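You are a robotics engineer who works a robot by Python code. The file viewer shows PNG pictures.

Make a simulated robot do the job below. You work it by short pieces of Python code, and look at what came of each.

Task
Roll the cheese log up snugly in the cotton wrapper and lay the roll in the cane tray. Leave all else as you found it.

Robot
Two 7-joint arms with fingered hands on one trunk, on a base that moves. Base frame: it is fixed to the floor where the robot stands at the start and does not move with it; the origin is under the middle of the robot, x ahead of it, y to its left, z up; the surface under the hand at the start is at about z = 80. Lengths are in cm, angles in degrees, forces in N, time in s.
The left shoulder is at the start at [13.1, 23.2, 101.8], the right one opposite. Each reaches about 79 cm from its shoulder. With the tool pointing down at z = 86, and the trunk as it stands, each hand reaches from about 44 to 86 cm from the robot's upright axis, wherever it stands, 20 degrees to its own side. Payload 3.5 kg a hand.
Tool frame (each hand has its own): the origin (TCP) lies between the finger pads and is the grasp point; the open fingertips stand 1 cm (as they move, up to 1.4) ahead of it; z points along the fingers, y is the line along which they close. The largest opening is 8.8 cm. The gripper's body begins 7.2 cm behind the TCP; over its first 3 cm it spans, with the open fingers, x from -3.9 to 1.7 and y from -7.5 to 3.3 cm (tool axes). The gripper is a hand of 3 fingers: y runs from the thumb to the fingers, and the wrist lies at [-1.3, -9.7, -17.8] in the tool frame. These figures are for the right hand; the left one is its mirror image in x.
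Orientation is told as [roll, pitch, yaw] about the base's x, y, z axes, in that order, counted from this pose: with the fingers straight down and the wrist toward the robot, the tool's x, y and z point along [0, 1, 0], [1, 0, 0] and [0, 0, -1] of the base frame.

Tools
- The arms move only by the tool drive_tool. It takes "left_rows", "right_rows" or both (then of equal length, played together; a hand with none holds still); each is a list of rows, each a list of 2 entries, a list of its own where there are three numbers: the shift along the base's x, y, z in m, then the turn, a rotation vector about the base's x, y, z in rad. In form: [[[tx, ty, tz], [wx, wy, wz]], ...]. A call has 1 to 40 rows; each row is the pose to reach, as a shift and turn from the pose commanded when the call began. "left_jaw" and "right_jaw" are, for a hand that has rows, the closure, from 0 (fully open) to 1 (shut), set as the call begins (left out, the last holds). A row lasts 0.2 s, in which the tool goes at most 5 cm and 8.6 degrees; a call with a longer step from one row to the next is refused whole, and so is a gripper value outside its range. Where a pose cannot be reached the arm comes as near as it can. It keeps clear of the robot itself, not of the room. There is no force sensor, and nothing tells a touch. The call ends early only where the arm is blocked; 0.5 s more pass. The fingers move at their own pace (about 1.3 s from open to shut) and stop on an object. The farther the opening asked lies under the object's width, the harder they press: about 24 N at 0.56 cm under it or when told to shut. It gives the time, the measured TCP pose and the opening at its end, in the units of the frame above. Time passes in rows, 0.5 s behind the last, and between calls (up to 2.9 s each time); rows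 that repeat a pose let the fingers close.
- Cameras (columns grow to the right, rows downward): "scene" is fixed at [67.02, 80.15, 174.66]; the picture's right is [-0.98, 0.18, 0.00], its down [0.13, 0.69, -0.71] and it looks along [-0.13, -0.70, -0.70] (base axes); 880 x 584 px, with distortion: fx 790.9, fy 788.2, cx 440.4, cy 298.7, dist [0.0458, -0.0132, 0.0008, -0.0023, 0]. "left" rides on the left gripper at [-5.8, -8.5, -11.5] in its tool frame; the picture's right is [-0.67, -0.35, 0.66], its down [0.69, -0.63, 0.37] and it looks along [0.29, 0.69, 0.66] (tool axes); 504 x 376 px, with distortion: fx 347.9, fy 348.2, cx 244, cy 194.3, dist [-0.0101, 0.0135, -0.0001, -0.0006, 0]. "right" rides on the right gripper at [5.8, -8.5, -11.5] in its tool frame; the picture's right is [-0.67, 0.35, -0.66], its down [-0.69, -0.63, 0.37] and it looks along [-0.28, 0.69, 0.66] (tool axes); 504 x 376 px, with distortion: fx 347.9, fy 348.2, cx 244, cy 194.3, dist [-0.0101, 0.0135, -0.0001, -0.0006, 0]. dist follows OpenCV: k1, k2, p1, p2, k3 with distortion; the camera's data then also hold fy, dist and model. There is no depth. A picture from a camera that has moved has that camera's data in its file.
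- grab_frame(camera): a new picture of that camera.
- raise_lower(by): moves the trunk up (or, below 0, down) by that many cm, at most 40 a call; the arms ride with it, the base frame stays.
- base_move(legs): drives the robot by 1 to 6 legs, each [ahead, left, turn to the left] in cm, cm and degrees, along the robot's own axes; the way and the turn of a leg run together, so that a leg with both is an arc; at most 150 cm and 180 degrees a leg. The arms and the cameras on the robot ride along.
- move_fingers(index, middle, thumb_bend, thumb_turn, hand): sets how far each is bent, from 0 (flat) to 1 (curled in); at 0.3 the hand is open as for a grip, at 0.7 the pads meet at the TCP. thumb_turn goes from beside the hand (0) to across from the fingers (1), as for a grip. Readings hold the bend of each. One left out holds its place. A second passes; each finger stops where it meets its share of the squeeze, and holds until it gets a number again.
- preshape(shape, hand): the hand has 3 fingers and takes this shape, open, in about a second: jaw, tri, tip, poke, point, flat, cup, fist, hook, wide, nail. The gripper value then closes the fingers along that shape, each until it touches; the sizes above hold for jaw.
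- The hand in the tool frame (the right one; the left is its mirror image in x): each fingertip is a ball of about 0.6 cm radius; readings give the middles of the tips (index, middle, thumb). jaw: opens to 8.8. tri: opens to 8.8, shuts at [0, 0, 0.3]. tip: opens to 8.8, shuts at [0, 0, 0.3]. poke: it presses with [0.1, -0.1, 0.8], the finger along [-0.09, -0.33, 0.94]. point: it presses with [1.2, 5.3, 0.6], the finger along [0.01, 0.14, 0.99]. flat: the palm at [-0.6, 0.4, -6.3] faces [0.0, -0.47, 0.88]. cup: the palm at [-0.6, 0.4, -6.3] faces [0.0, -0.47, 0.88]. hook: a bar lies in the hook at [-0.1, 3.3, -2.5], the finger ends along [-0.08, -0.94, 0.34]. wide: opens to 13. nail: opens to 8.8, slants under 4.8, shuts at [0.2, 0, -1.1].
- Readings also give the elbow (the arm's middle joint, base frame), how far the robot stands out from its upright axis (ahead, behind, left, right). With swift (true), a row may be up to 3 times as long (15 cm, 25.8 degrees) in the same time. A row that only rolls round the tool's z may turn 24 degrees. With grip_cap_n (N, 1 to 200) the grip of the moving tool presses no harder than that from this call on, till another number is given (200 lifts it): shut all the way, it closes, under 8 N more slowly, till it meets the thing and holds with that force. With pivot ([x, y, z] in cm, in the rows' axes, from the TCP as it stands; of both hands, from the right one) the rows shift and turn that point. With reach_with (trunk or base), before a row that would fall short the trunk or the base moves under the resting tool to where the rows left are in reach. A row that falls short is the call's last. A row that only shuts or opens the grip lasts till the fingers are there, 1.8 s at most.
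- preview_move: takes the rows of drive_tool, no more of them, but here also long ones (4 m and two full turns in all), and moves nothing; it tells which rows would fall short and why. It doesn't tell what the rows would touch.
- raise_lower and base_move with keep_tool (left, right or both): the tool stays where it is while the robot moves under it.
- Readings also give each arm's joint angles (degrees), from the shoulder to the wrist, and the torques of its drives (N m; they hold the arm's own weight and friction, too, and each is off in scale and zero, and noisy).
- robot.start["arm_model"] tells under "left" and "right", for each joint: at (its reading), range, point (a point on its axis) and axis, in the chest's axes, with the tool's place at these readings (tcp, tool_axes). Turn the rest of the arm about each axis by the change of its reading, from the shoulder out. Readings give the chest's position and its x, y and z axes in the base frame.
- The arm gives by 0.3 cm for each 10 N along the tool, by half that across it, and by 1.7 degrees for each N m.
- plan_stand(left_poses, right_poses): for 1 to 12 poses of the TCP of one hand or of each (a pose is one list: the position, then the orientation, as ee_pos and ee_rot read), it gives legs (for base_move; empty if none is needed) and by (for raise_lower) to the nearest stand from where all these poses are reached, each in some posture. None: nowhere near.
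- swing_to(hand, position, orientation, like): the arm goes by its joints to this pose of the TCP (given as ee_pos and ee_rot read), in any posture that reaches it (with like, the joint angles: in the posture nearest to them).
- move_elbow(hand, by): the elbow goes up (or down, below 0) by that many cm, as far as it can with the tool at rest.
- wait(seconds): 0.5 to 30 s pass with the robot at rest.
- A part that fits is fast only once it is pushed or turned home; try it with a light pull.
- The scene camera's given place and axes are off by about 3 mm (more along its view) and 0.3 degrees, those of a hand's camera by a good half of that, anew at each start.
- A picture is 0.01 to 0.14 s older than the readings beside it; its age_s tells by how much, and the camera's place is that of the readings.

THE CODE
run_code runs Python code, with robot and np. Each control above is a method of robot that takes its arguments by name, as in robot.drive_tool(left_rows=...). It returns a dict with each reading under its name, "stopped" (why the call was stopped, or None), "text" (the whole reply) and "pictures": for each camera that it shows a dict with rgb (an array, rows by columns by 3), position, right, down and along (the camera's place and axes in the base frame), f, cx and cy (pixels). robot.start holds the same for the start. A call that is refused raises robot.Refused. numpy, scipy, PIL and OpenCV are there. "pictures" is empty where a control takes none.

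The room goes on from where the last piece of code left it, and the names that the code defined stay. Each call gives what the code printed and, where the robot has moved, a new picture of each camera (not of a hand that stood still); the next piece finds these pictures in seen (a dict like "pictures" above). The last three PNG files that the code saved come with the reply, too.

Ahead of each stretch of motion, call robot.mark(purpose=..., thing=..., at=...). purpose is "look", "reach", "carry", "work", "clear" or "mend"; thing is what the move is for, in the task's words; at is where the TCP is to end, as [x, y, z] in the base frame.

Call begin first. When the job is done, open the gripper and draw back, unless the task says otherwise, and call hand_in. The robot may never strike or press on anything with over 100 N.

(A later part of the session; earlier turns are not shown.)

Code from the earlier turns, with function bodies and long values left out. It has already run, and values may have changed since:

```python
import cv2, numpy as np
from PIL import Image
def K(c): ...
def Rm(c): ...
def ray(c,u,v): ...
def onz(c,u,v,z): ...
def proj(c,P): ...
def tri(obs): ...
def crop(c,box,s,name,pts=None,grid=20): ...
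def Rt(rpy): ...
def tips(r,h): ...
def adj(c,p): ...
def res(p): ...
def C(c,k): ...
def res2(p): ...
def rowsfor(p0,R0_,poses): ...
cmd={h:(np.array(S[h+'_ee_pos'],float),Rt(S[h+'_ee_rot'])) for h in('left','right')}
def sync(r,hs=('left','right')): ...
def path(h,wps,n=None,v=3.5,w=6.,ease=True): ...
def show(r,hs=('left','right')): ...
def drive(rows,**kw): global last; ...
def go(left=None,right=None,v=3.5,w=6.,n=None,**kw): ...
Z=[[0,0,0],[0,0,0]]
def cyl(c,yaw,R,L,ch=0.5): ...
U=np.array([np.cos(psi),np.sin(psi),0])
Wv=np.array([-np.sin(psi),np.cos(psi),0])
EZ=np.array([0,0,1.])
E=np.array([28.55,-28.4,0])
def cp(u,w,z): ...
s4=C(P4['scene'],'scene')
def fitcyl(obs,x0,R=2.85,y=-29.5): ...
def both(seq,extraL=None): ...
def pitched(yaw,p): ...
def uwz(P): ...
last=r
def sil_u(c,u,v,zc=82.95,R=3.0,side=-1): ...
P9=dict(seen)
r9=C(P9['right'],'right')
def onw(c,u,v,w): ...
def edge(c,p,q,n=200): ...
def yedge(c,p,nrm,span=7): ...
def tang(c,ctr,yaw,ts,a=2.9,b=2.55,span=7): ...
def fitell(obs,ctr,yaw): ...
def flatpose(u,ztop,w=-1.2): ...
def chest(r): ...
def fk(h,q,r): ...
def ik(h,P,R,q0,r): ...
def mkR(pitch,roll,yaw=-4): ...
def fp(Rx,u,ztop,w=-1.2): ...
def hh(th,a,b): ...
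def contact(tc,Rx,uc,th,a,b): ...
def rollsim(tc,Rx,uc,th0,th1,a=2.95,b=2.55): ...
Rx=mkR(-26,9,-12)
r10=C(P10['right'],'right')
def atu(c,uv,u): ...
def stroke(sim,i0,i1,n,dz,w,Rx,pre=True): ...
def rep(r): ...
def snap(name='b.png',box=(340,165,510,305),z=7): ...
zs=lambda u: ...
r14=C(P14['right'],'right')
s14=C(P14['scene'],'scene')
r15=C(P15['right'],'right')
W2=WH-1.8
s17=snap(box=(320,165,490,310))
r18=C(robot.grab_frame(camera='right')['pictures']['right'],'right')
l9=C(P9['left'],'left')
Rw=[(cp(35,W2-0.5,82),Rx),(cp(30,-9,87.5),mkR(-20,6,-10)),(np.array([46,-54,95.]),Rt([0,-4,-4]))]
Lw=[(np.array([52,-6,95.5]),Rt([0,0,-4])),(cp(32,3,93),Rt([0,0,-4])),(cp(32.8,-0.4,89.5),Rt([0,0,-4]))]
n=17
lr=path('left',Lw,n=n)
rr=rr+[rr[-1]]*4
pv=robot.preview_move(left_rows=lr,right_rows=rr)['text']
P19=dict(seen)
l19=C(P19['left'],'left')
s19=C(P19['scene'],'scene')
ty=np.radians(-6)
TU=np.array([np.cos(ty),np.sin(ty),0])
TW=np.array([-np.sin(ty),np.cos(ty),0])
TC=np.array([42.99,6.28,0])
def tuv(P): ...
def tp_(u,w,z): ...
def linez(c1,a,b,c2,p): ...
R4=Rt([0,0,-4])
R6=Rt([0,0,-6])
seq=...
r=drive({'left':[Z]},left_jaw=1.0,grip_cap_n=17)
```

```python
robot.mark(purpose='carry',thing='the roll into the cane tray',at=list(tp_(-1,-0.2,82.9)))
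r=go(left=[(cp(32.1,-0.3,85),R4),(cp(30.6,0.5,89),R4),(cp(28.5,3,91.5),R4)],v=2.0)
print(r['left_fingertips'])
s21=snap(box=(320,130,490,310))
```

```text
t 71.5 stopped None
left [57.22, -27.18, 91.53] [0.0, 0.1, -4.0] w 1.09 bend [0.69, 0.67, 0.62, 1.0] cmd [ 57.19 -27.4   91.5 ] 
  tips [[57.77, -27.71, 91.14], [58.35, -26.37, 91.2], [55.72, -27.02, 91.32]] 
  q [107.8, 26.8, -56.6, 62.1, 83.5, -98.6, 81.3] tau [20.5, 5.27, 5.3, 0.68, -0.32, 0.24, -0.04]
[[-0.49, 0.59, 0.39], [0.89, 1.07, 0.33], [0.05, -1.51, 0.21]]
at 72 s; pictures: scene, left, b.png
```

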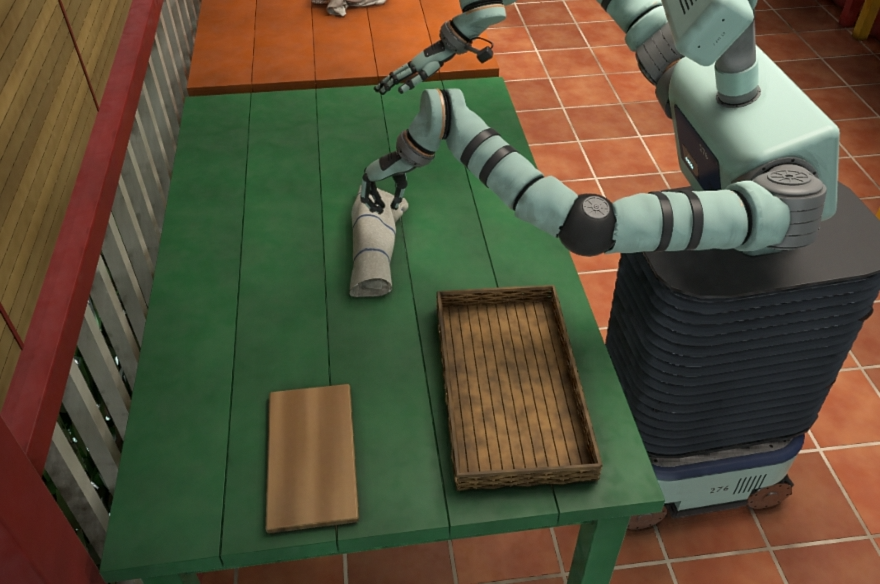

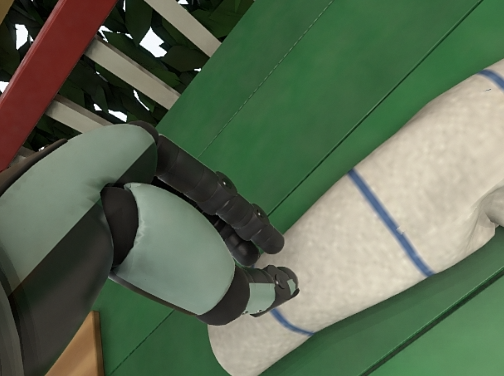

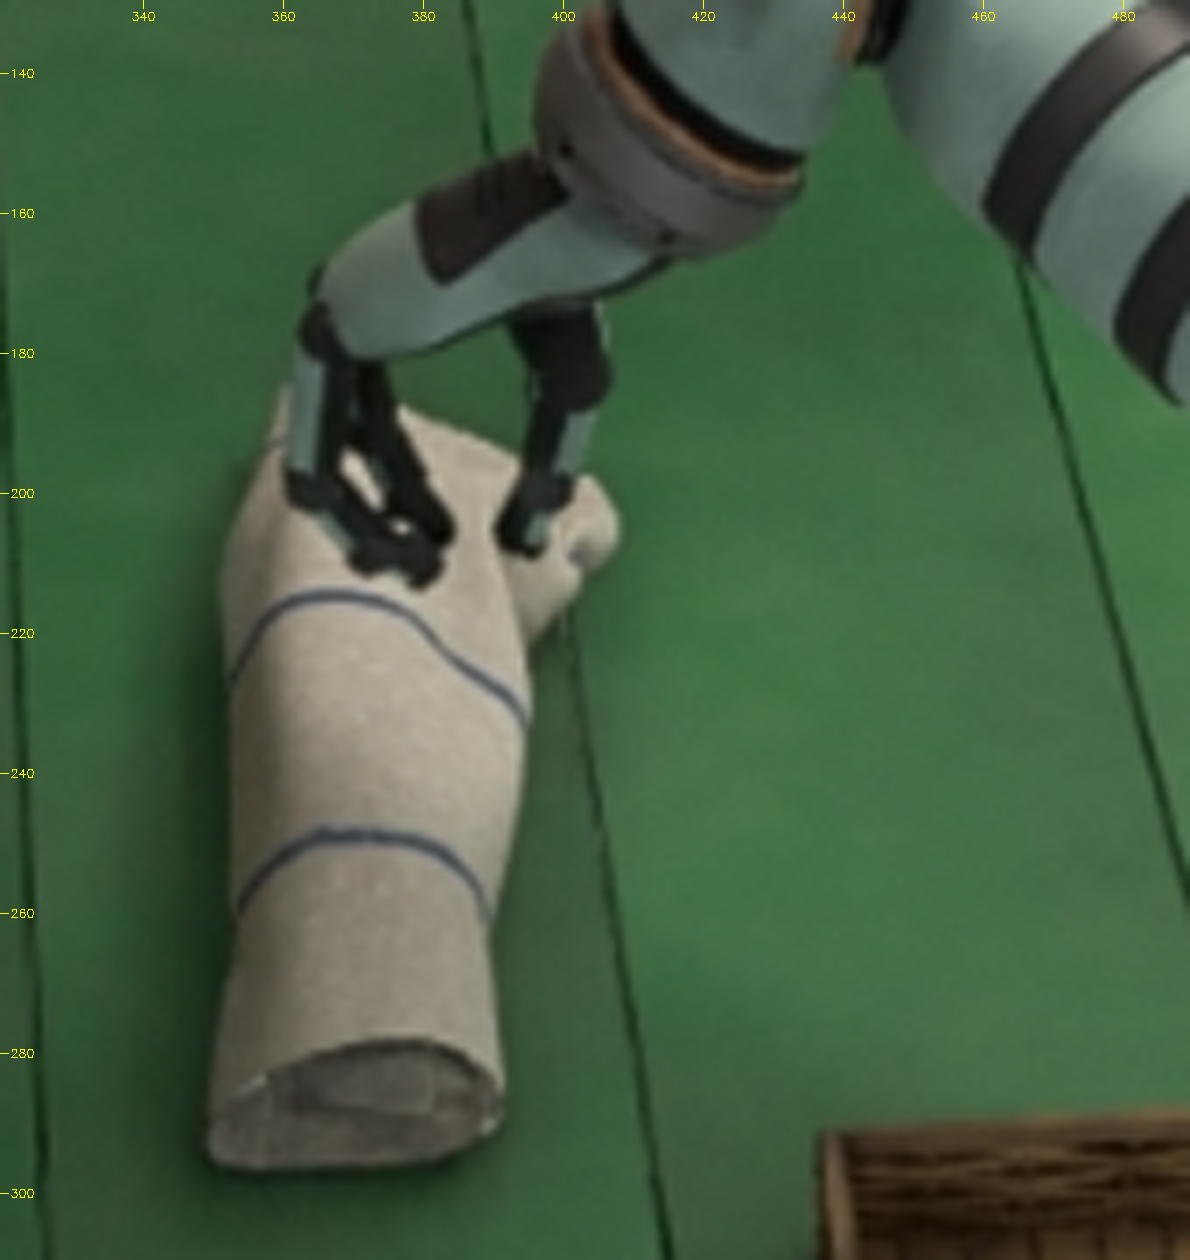

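```python
P21=dict(seen);l21=C(P21['left'],'left');s21=C(P21['scene'],'scene')
r21=C(robot.grab_frame(camera='right')['pictures']['right'],'right')
crop(l21,(190,30,504,376),3,'a.png')
crop(r21,(0,0,200,240),5,'b.png')
crop(s21,(335,170,425,305),9,'c.png',grid=10)
g=robot.grab_frame(camera='left');print(g['text'])
print(last['text'])
```

```text
taken
time_s: 71.5
left_ee_pos: [57.22, -27.18, 91.53]
left_ee_rot: [0.0, 0.1, -4.0]
left_grip_width: 1.09
left_shape: jaw
left_bend: [0.69, 0.67, 0.62, 1.0]
left_fingertips: [[-0.49, 0.59, 0.39], [0.89, 1.07, 0.33], [0.05, -1.51, 0.21]]
left_joint angles: [107.8, 26.8, -56.6, 62.1, 83.5, -98.6, 81.3]
left_joint torques: [20.5, 5.27, 5.3, 0.68, -0.32, 0.24, -0.04]
left_elbow: [29.84, -3.63, 102.6]
right_ee_pos: [45.96, -53.96, 95.12]
right_ee_rot: [0.1, -4.1, -3.8]
right_grip_width: 8.03
right_shape: flat
right_bend: [0.01, 0.0, 0.7, 0.0]
right_fingertips: [[0.97, 8.1, -2.05], [-0.88, 8.99, -1.64], [3.4, 4.74, -3.91]]
right_joint angles: [148.3, 87.1, -121.7, 113.2, -118.4, 64.6, -134.4]
right_joint torques: [8.59, -2.7, 5.83, -2.28, -0.33, -0.26, 0.04]
right_elbow: [12.37, -72.48, 116.7]
left joints allow a turn about the tool's z of: [70.0, -50.0]
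trunk travel left (down, up): [-9.9, 35.5]
robot x, y, heading: [-13.82, -25.94, -0.1]
stands out: [75.4, 26.1, 30.6, 54.1]
chest position: [-6.37, -26.26, 100.66]
chest axes: [[0.9437, 0.0012, -0.3307], [-0.0008, 1.0, 0.0013], [0.3307, -0.001, 0.9437]]
at 72 s; pictures: a.png, b.png, c.png
```

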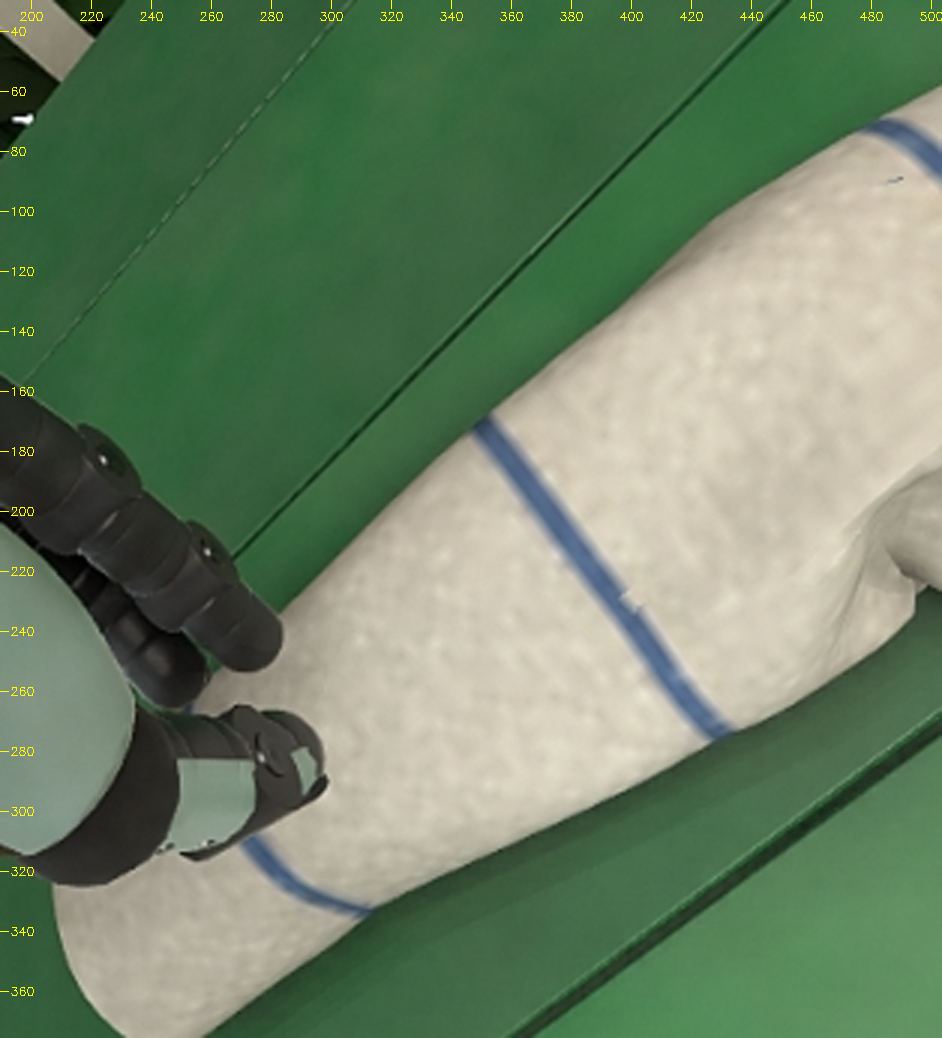

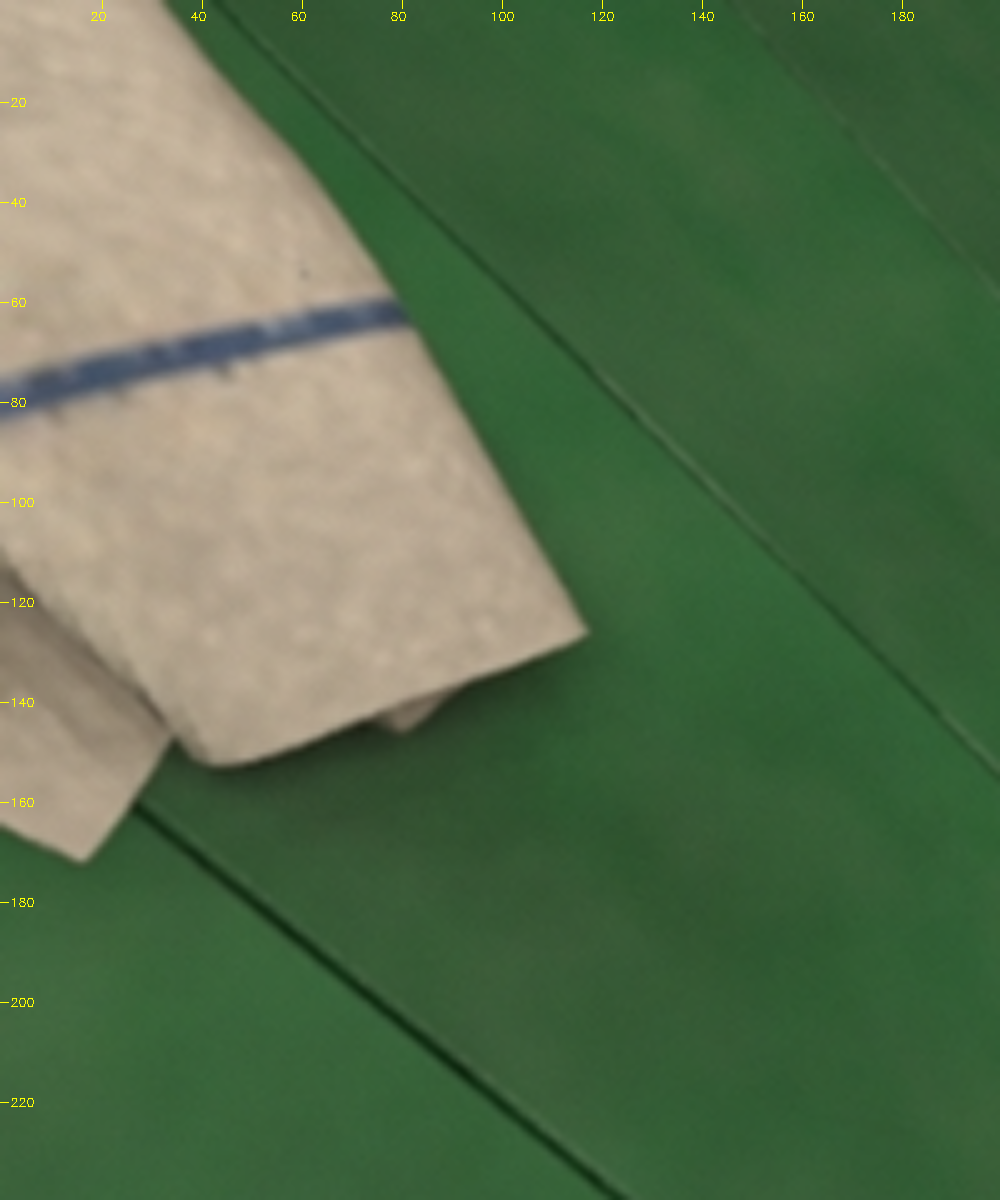

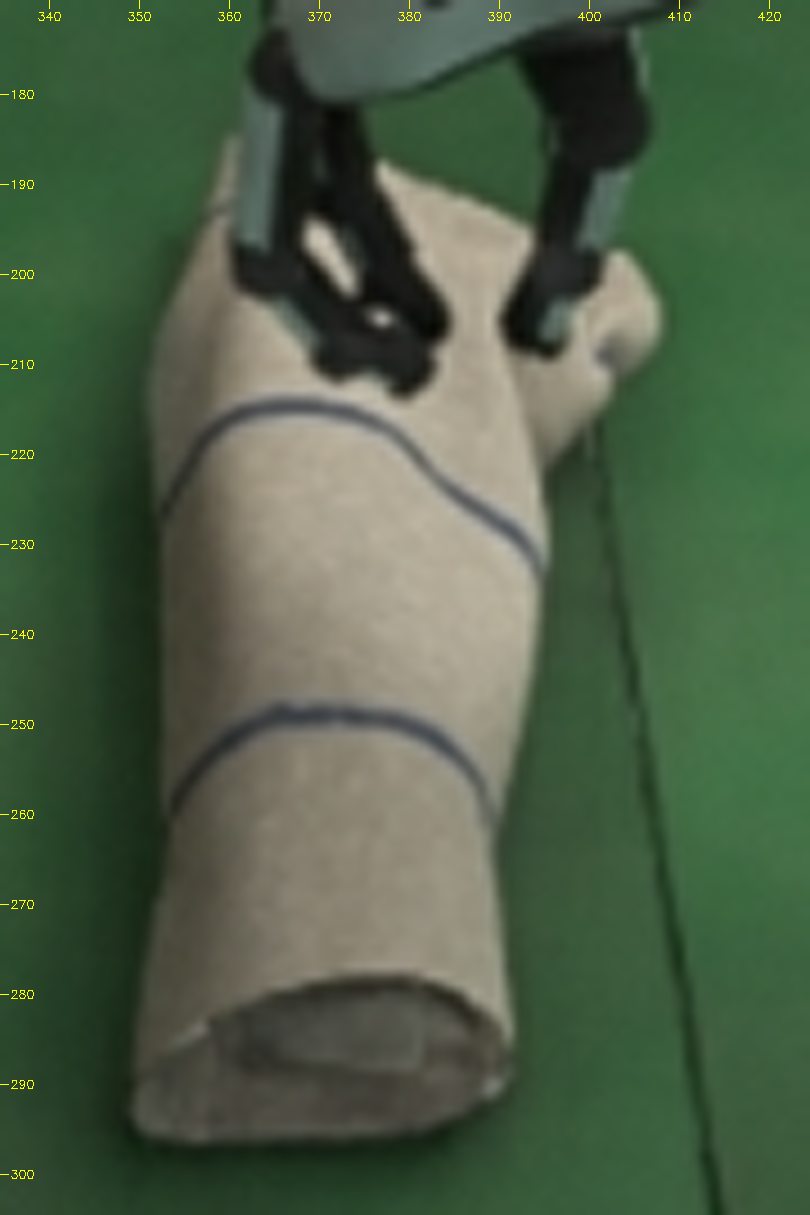

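```python
import matplotlib
matplotlib.use('Agg')
import matplotlib.pyplot as plt
def clothmask(c):
    im=cv2.GaussianBlur(c['rgb'].astype(np.float32),(3,3),0.7);R_,G_,B_=im[...,0],im[...,1],im[...,2]
    return ((R_>=G_*0.98)&(R_>70)&(B_>0.6*R_))|((B_>G_*1.15)&(B_>70))
def topprof(c,u0):
    m=clothmask(c);out=[]
    for w in np.arange(-16,16,0.4):
        zz=np.arange(82,88,0.03);uv=proj(c,[cp(u0,w,z) for z in zz]);ok=(uv[:,0]>0)&(uv[:,0]<503)&(uv[:,1]>0)&(uv[:,1]<375)
        val=np.where(ok,m[np.clip(uv[:,1].round().astype(int),0,375),np.clip(uv[:,0].round().astype(int),0,503)],False)
        i=np.where(val[:-6]&~val[1:-5]&~val[3:-3]&~val[6:]&ok[6:])[0]
        if len(i): out.append((w,zz[i[0]]))
    return np.array(out)
fig,ax=plt.subplots(figsize=(11,6))
for n,c,u0 in[('r9',r9,16.1),('r10',r10,16.1),('r14',r14,22.6),('r15',r15,24.6),('r18',r18,32.7)]:
    t=topprof(c,u0);ax.plot(t[:,0],t[:,1],'.-',label=n)
ax.legend();ax.grid();ax.set_ylim(83,87);fig.savefig('a.png')
def gam(c): c=dict(c);c['rgb']=(255*(c['rgb']/255.)**0.65).astype(np.uint8);return c
crop(gam(s14),(398,235,452,303),14,'t1.png',grid=10);crop(gam(s17),(362,235,416,303),14,'t2.png',grid=10)
Image.fromarray(np.hstack([np.array(Image.open(f)) for f in('t1.png','t2.png')])).save('b.png')
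print(s14['rgb'][272:281,424],s17['rgb'][273:281,387])
for z in(80.2,80.7,81.5): print(z,uwz(onz(s14,426,277.8,z)),uwz(onz(s17,386,277.8,z)))
crop(gam(l19),(150,90,504,376),3,'c.png')
```

```text
Traceback (most recent call last):
  File "code52", line 2, in <module>
    import matplotlib
ModuleNotFoundError: No module named 'matplotlib'
at 72 s; pictures: none, as the robot has not moved
```

```python
def clothmask(c):
    im=cv2.GaussianBlur(c['rgb'].astype(np.float32),(3,3),0.7);R_,G_,B_=im[...,0],im[...,1],im[...,2]
    return ((R_>=G_*0.98)&(R_>70)&(B_>0.6*R_))|((B_>G_*1.15)&(B_>70))
def topprof(c,u0,ws=np.arange(-15,15.1,1),zr=(82,88)):
    m=clothmask(c);out=[]
    for w in ws:
        zz=np.arange(*zr,0.03);uv=proj(c,[cp(u0,w,z) for z in zz]);ok=(uv[:,0]>0)&(uv[:,0]<503)&(uv[:,1]>0)&(uv[:,1]<375)
        val=np.where(ok,m[np.clip(uv[:,1].round().astype(int),0,375),np.clip(uv[:,0].round().astype(int),0,503)],False)
        i=np.where(val[:-6]&~val[1:-5]&~val[3:-3]&~val[6:]&ok[6:])[0]
        if len(i): out.append((float(w),round(float(zz[i[0]]),2)))
    return out
for n,c,u0 in[('r9',r9,16.1),('r10',r10,16.1),('r14',r14,22.6),('r15',r15,24.6),('r18',r18,32.7)]: print(n,topprof(c,u0))
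def gam(c): c=dict(c);c['rgb']=(255*(c['rgb']/255.)**0.65).astype(np.uint8);return c
crop(gam(s14),(398,235,452,303),14,'t1.png',grid=10);crop(gam(s17),(362,235,416,303),14,'t2.png',grid=10)
Image.fromarray(np.hstack([np.array(Image.open(f)) for f in('t1.png','t2.png')])).save('b.png')
print(s14['rgb'][272:281,424].tolist(),s17['rgb'][273:281,387].tolist())
for z in(80.2,80.7,81.5): print(z,uwz(onz(s14,426,277.8,z)),uwz(onz(s17,386,277.8,z)))
crop(l19,(150,90,504,376),3,'c.png')
crop(l21,(190,30,504,376),3,'d.png')
```

```text
r9 [(-15.0, 82.03), (-14.0, 82.48), (-13.0, 82.93), (-12.0, 83.32), (-11.0, 82.69), (-10.0, 84.1), (-9.0, 84.52), (-8.0, 84.79), (-7.0, 85.06), (-6.0, 85.3), (-5.0, 85.18), (-4.0, 85.48), (-3.0, 85.51), (-2.0, 85.27), (-1.0, 82.6), (0.0, 85.36), (1.0, 85.12), (2.0, 85.12), (3.0, 85.15), (4.0, 85.15), (5.0, 85.09), (6.0, 85.12), (7.0, 85.21), (8.0, 85.33), (9.0, 84.01), (10.0, 84.4), (11.0, 83.77), (12.0, 83.05), (13.0, 82.72), (14.0, 82.42)]
r10 [(-5.0, 82.12), (-4.0, 82.39), (-3.0, 82.72), (-2.0, 82.93), (-1.0, 83.41), (0.0, 83.62), (1.0, 84.31), (2.0, 84.55), (3.0, 85.24), (4.0, 84.97), (5.0, 84.97), (6.0, 84.97), (7.0, 85.03), (8.0, 85.12), (9.0, 84.28), (10.0, 84.25), (11.0, 83.71), (12.0, 82.93), (13.0, 82.6)]
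r14 [(-15.0, 82.48), (-14.0, 83.56), (-13.0, 84.61), (-9.0, 82.15), (-8.0, 82.54), (-7.0, 82.9), (-6.0, 83.35), (-5.0, 83.62), (-4.0, 83.41), (-3.0, 83.59), (-2.0, 83.08), (-1.0, 83.83), (0.0, 83.8), (1.0, 83.92), (2.0, 84.37), (3.0, 85.66), (4.0, 85.81), (5.0, 85.84), (6.0, 85.84), (7.0, 85.87), (8.0, 85.87), (9.0, 85.93)]
r15 [(-12.0, 82.18), (-11.0, 82.75), (-10.0, 83.23), (-9.0, 82.0), (-8.0, 82.18), (-7.0, 82.33), (-6.0, 82.63), (-5.0, 82.93), (-4.0, 83.29), (-3.0, 82.27), (-2.0, 82.93), (-1.0, 83.17), (0.0, 83.14), (1.0, 83.47), (2.0, 83.95), (3.0, 84.7), (4.0, 85.12), (5.0, 85.27), (6.0, 85.24), (7.0, 85.24), (8.0, 85.18), (9.0, 85.09), (10.0, 84.94)]
r18 [(-13.0, 82.36), (-12.0, 83.05), (-11.0, 82.12), (-10.0, 82.39), (-9.0, 82.54), (-8.0, 82.75), (-7.0, 83.05), (-6.0, 83.35), (-5.0, 83.71), (-4.0, 83.38), (-3.0, 83.59), (-2.0, 83.53), (-1.0, 83.77), (0.0, 84.25), (1.0, 84.88), (2.0, 85.24), (3.0, 85.54), (4.0, 85.57), (6.0, 85.6), (8.0, 84.91), (9.0, 82.66)]
[[132, 124, 107], [61, 54, 38], [49, 44, 27], [50, 46, 30], [46, 42, 28], [50, 46, 34], [74, 69, 56], [102, 96, 82], [105, 100, 85]] [[176, 168, 148], [176, 168, 149], [78, 71, 54], [47, 41, 25], [48, 43, 28], [58, 54, 41], [70, 67, 56], [76, 73, 63]]
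80.2 [22.27 10.12 80.2 ] [29.23  9.34 80.2 ]
80.7 [22.31 10.66 80.7 ] [29.24  9.88 80.7 ]
81.5 [22.38 11.51 81.5 ] [29.25 10.74 81.5 ]
at 72 s; pictures: b.png, c.png, d.png
```

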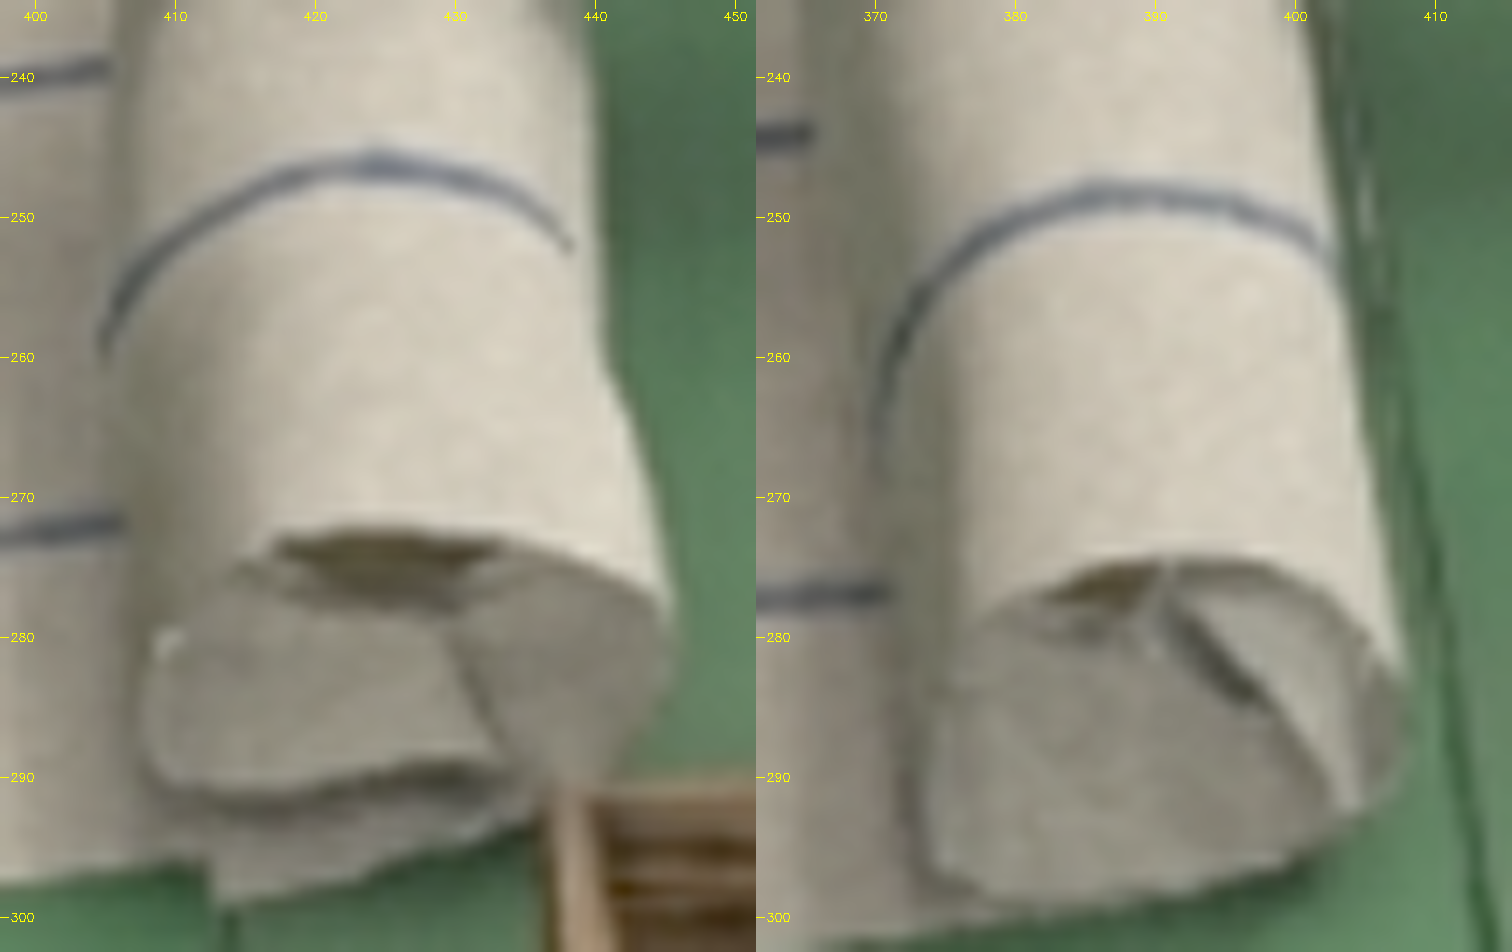

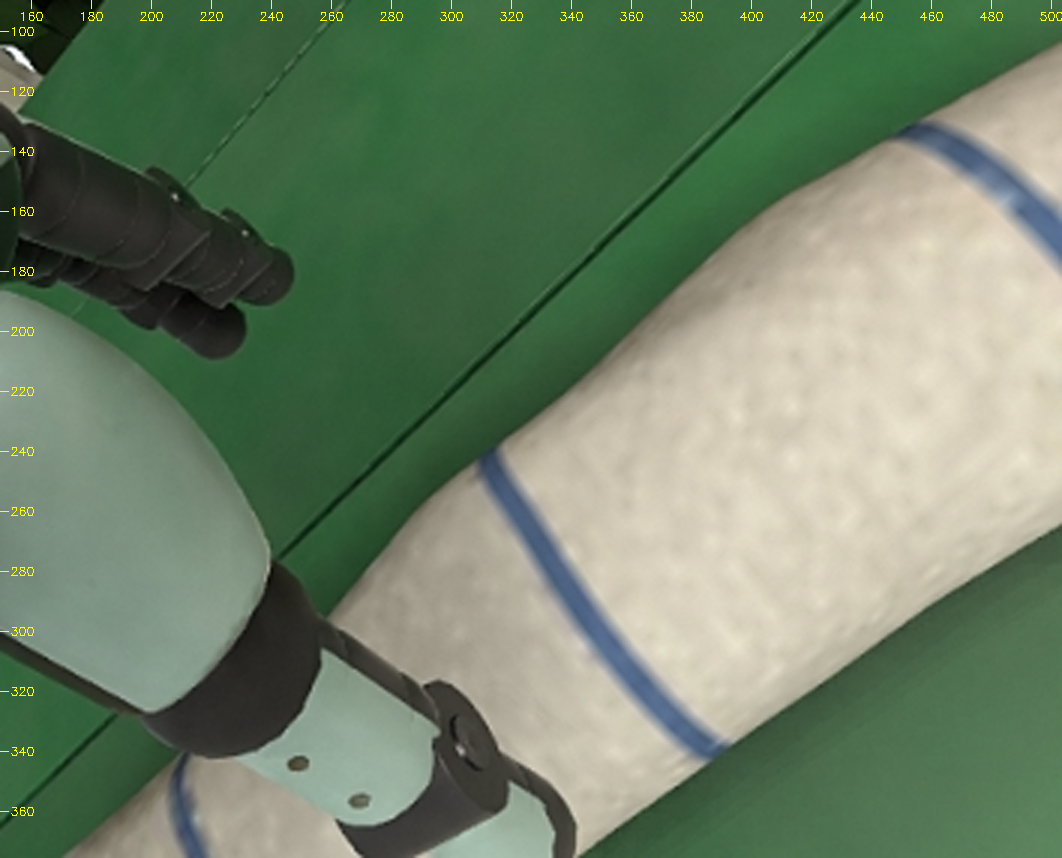

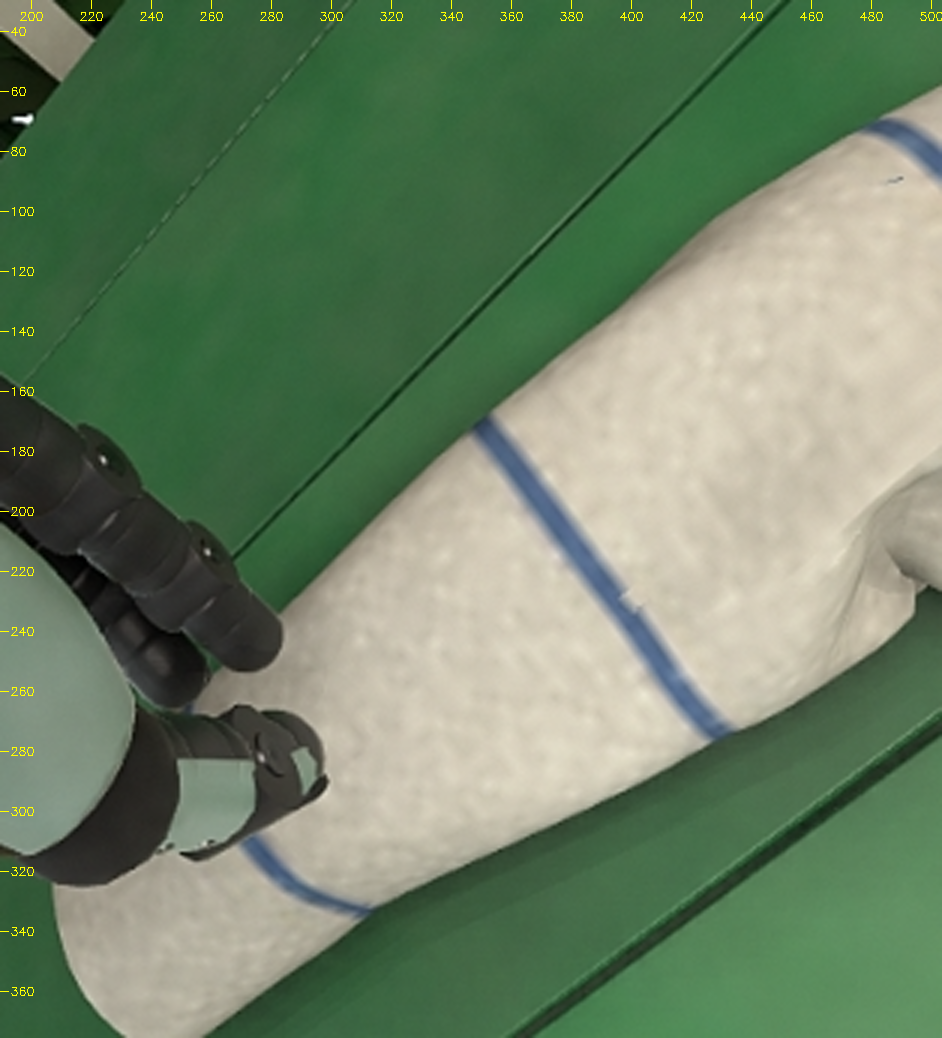

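```python
print('initial end',uwz(onz(s4,465,268,80.6)))
for nm,c,pts in[('scene front',s21,[(353,203),(351.3,212),(352.5,227),(352.7,245),(353.4,260),(349.2,292)]),('scene back',s21,[(395.3,230),(393.5,243),(389.3,261),(391.5,287)])]:
    print(nm,[uwz(onz(c,*p,82.5))[:2].tolist() for p in np.array(pts)])
def silu(c,uv,side,a=3.05,b=2.7,zc=82.75):
    o,e=ray(c,*uv);n=np.cross(Wv,e);n/=np.linalg.norm(n)
    if n@U<0:n=-n
    R=np.hypot(a*(n@U),b*n[2]);uu=((o-E-zc*EZ)@n-side*R)/(U@n)
    t=((cp(uu,0,zc)-o)@U*(e@U)+(zc-o[2])*e[2])/((e@U)**2+e[2]**2)
    return round(float(uu),2),round(float(uwz(o+t*e)[1]),1)
def trace(c,pts,nrm,span=14):
    return [edge(c,np.array(p)-span*np.array(nrm),np.array(p)+span*np.array(nrm)) for p in pts]
print('l21 far',[silu(l21,p,1) for p in trace(l21,[(290,228),(310,207),(330,188),(370,154),(390,138),(410,119),(430,101),(450,88),(470,76)],(0.65,0.75),8)])
print('l21 near',[silu(l21,p,-1) for p in trace(l21,[(270,365),(290,350),(325,327),(350,315),(380,301),(410,285),(450,266)],(0.5,0.85),8)])
print('l19 far',[silu(l19,p,1) for p in trace(l19,[(265,288),(285,263),(300,248),(330,226),(350,210),(370,190),(390,172),(410,156),(430,145),(480,116)],(0.65,0.75),8)])
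print('l19 near',[silu(l19,p,-1) for p in trace(l19,[(350,368),(370,353),(410,327),(430,313),(450,298),(470,284),(490,273)],(0.5,0.85),8)])
def stripe_top(c,pts,c2,pts2):
    best=[]
    for p in pts:
        cand=[tri([(c,*p),(c2,*(np.array(a)+(np.array(b)-a)*t))]) for a,b in zip(pts2[:-1],pts2[1:]) for t in np.linspace(0,1,30)]
        P,e=min(cand,key=lambda x:x[1][0]);best.append((uwz(P).round(2).tolist(),e[0]))
    return best
print(stripe_top(s21,[(360,216.3),(367,214.5),(375,216),(384,224),(392,229.5)],l21,[(349,170),(381,207),(400,232),(418,262),(430,274)]))
print('ends',uwz(onz(s21,376,278,85.0)),uwz(onz(s21,365,296.3,80.1)),uwz(onz(s21,370,249,85.4)))
print('right end',uwz(onz(r21,80,146,80.1)),uwz(onz(r21,17,171,80.1)),uwz(onz(r21,45,152,81)),uwz(onz(r21,117,126,83.5)))
```

```text
initial end [15.2   8.78 80.6 ]
scene front [[34.18430787079779, -9.691934371535325], [34.58965186691345, -6.977432275987481], [34.5093695805263, -2.5244936616775275], [34.63606183709724, 2.553356678013928], [34.64361412951276, 6.607469165385142], [35.60329901131838, 14.624217598321009]]
scene back [[26.789763252411493, -0.7994154718297323], [27.365891484633345, 2.8105585562237576], [28.426043487719635, 7.567361654314912], [28.482153774740105, 14.199623585782359]]
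l21 far [(31.43, 3.7), (31.54, 1.7), (31.59, -0.1), (31.39, -3.3), (31.25, -4.8), (31.22, -6.3), (31.18, -7.7), (30.86, -8.9), (30.55, -9.9)]
l21 near [(31.2, 11.2), (31.13, 9.3), (30.98, 6.2), (30.6, 4.4), (30.16, 2.3), (29.82, 0.3), (29.4, -2.0)]
l19 far [(32.34, 2.8), (32.68, 0.9), (32.72, -0.4), (32.5, -2.6), (32.47, -4.0), (32.55, -5.5), (32.58, -6.8), (32.5, -8.1), (32.2, -9.1), (31.56, -11.4)]
l19 near [(32.2, 1.5), (32.21, 0.2), (32.21, -2.3), (32.18, -3.4), (32.17, -4.6), (32.16, -5.7), (32.09, -6.6)]
[([32.94, -1.79, 85.43], 0.01), ([31.69, -1.76, 85.79], 0.02), ([30.26, -1.68, 85.36], 0.01), ([28.76, -1.34, 83.65], 0.0), ([27.38, -0.93, 82.57], 0.0)]
ends [30.96 14.37 85.  ] [33.08 13.48 80.1 ] [31.6   7.35 85.4 ]
right end [ 29.8  -14.77  80.1 ] [ 24.34 -13.52  80.1 ] [ 26.48 -13.74  81.  ] [ 31.22 -15.79  83.5 ]
at 72 s; pictures: none, as the robot has not moved
```

```python
robot.mark(purpose='mend',thing='regrip the roll at the middle of the log',at=list(cp(31.35,1.4,81.5)))
ps=[(29.0,2.8,91.2),(29.7,2.5,90.7),(30.5,2.2,90.1),(31.2,1.9,89.4),(31.8,1.6,88.7),(32.1,1.45,88),(32.2,1.4,87.2),(32.2,1.4,86),(32.2,1.4,84.7),(32.2,1.4,83.4),(32.15,1.4,82.3),(32.05,1.4,81.5)]
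r=drive({'left':rowsfor(*cmd['left'],[(cp(*p),R4) for p in ps])},left_jaw=0.0)
print(r['left_fingertips'],uwz(r['left_ee_pos']),[uwz(t) for t in tips(r,'left')])
s22=snap(box=(320,160,470,310),z=8)
```

```text
t 74.8 stopped None
left [60.56, -29.25, 81.59] [0.0, 0.1, -4.0] w 8.27 bend [0.3, 0.3, 0.34, 0.97] cmd [ 60.62 -29.24  81.5 ] 
  tips [[65.48, -30.04, 81.45], [65.65, -28.66, 81.27], [55.53, -28.86, 81.5]] 
  q [103.8, 16.5, -62.1, 43.5, 73.2, -79.4, 70.5] tau [20.79, 4.73, 4.38, 0.29, -0.3, 0.4, -0.14]
[[-0.45, 4.96, 0.13], [0.94, 5.04, 0.31], [0.04, -5.04, 0.1]] [31.99  1.38 81.59] [array([36.95,  0.93, 81.45]), array([37.03,  2.32, 81.27]), array([26.95,  1.42, 81.5 ])]
at 75 s; pictures: scene, left, b.png
```

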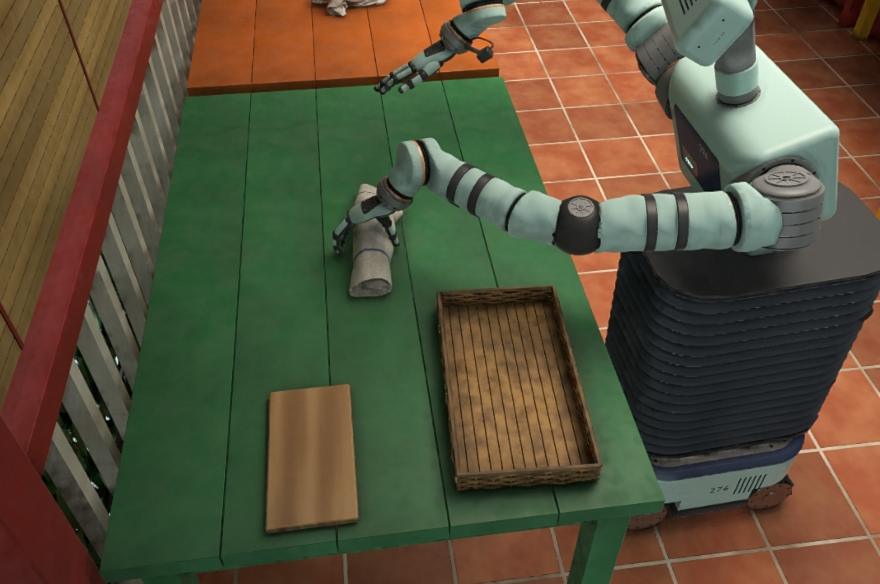

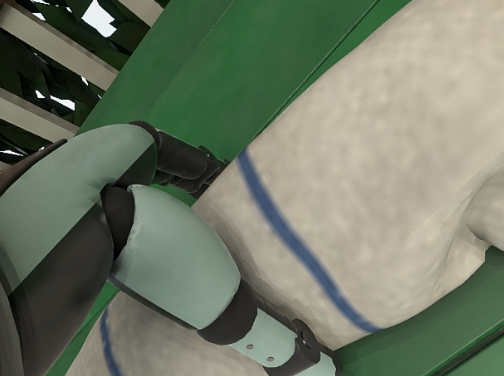

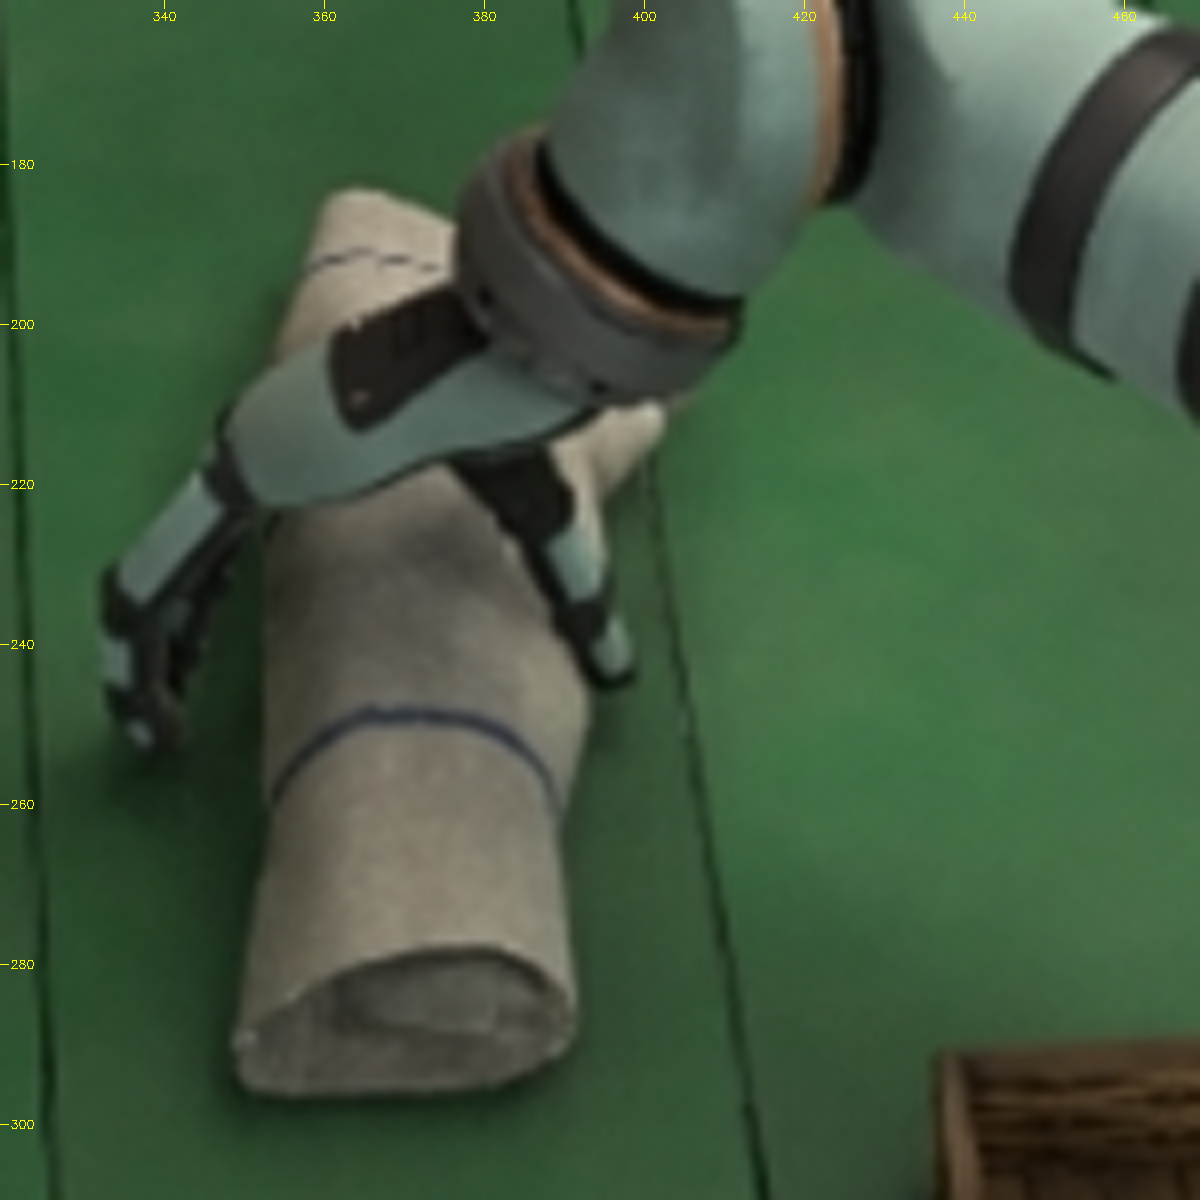

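```python
lr=path('left',[(cp(31.4,1.4,81.5),R4)],n=1,ease=False)
r=drive({'left':lr*5},left_jaw=1.0,grip_cap_n=24)
print(r['left_fingertips'])
l23=C(robot.grab_frame(camera='left')['pictures']['left'],'left');s23=snap('a.png',box=(320,160,470,310),z=7)
robot.mark(purpose='carry',thing='the roll into the cane tray',at=list(tp_(-1,1.9,82.1)))
r=go(left=[(cp(31.4,1.4,83.7),R4)],n=4)
print(r['left_fingertips'])
s24=snap('b.png',box=(320,160,470,310),z=7)
Image.fromarray(l23['rgb']).save('c.png')
```

```text
t 76.3 stopped None
left [59.96, -29.19, 81.47] [0.0, 0.1, -4.0] w 5.68 bend [0.45, 0.46, 0.43, 0.99] cmd [ 59.97 -29.19  81.5 ] 
  tips [[63.36, -29.91, 81.21], [63.26, -28.51, 81.07], [56.47, -28.94, 81.25]] 
  q [102.9, 18.1, -62.2, 47.7, 73.1, -81.2, 73.2] tau [20.85, 4.78, 4.53, 0.84, -0.25, 0.37, -0.09]
[[-0.48, 3.44, 0.25], [0.91, 3.25, 0.39], [0.01, -3.5, 0.23]]
t 78.4 stopped None
left [59.86, -29.1, 83.72] [0.3, 0.0, -4.0] w 4.89 bend [0.46, 0.47, 0.5, 1.0] cmd [ 59.97 -29.19  83.7 ] 
  tips [[62.99, -29.81, 83.44], [62.95, -28.3, 83.32], [56.54, -28.86, 83.43]] 
  q [104.4, 19.1, -60.8, 49.1, 74.9, -84.3, 73.8] tau [23.85, 5.89, 5.96, 1.15, -0.6, 0.41, -0.05]
[[-0.49, 3.17, 0.28], [1.01, 3.03, 0.41], [0.01, -3.33, 0.29]]
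at 78 s; pictures: scene, left, a.png, b.png, c.png
```

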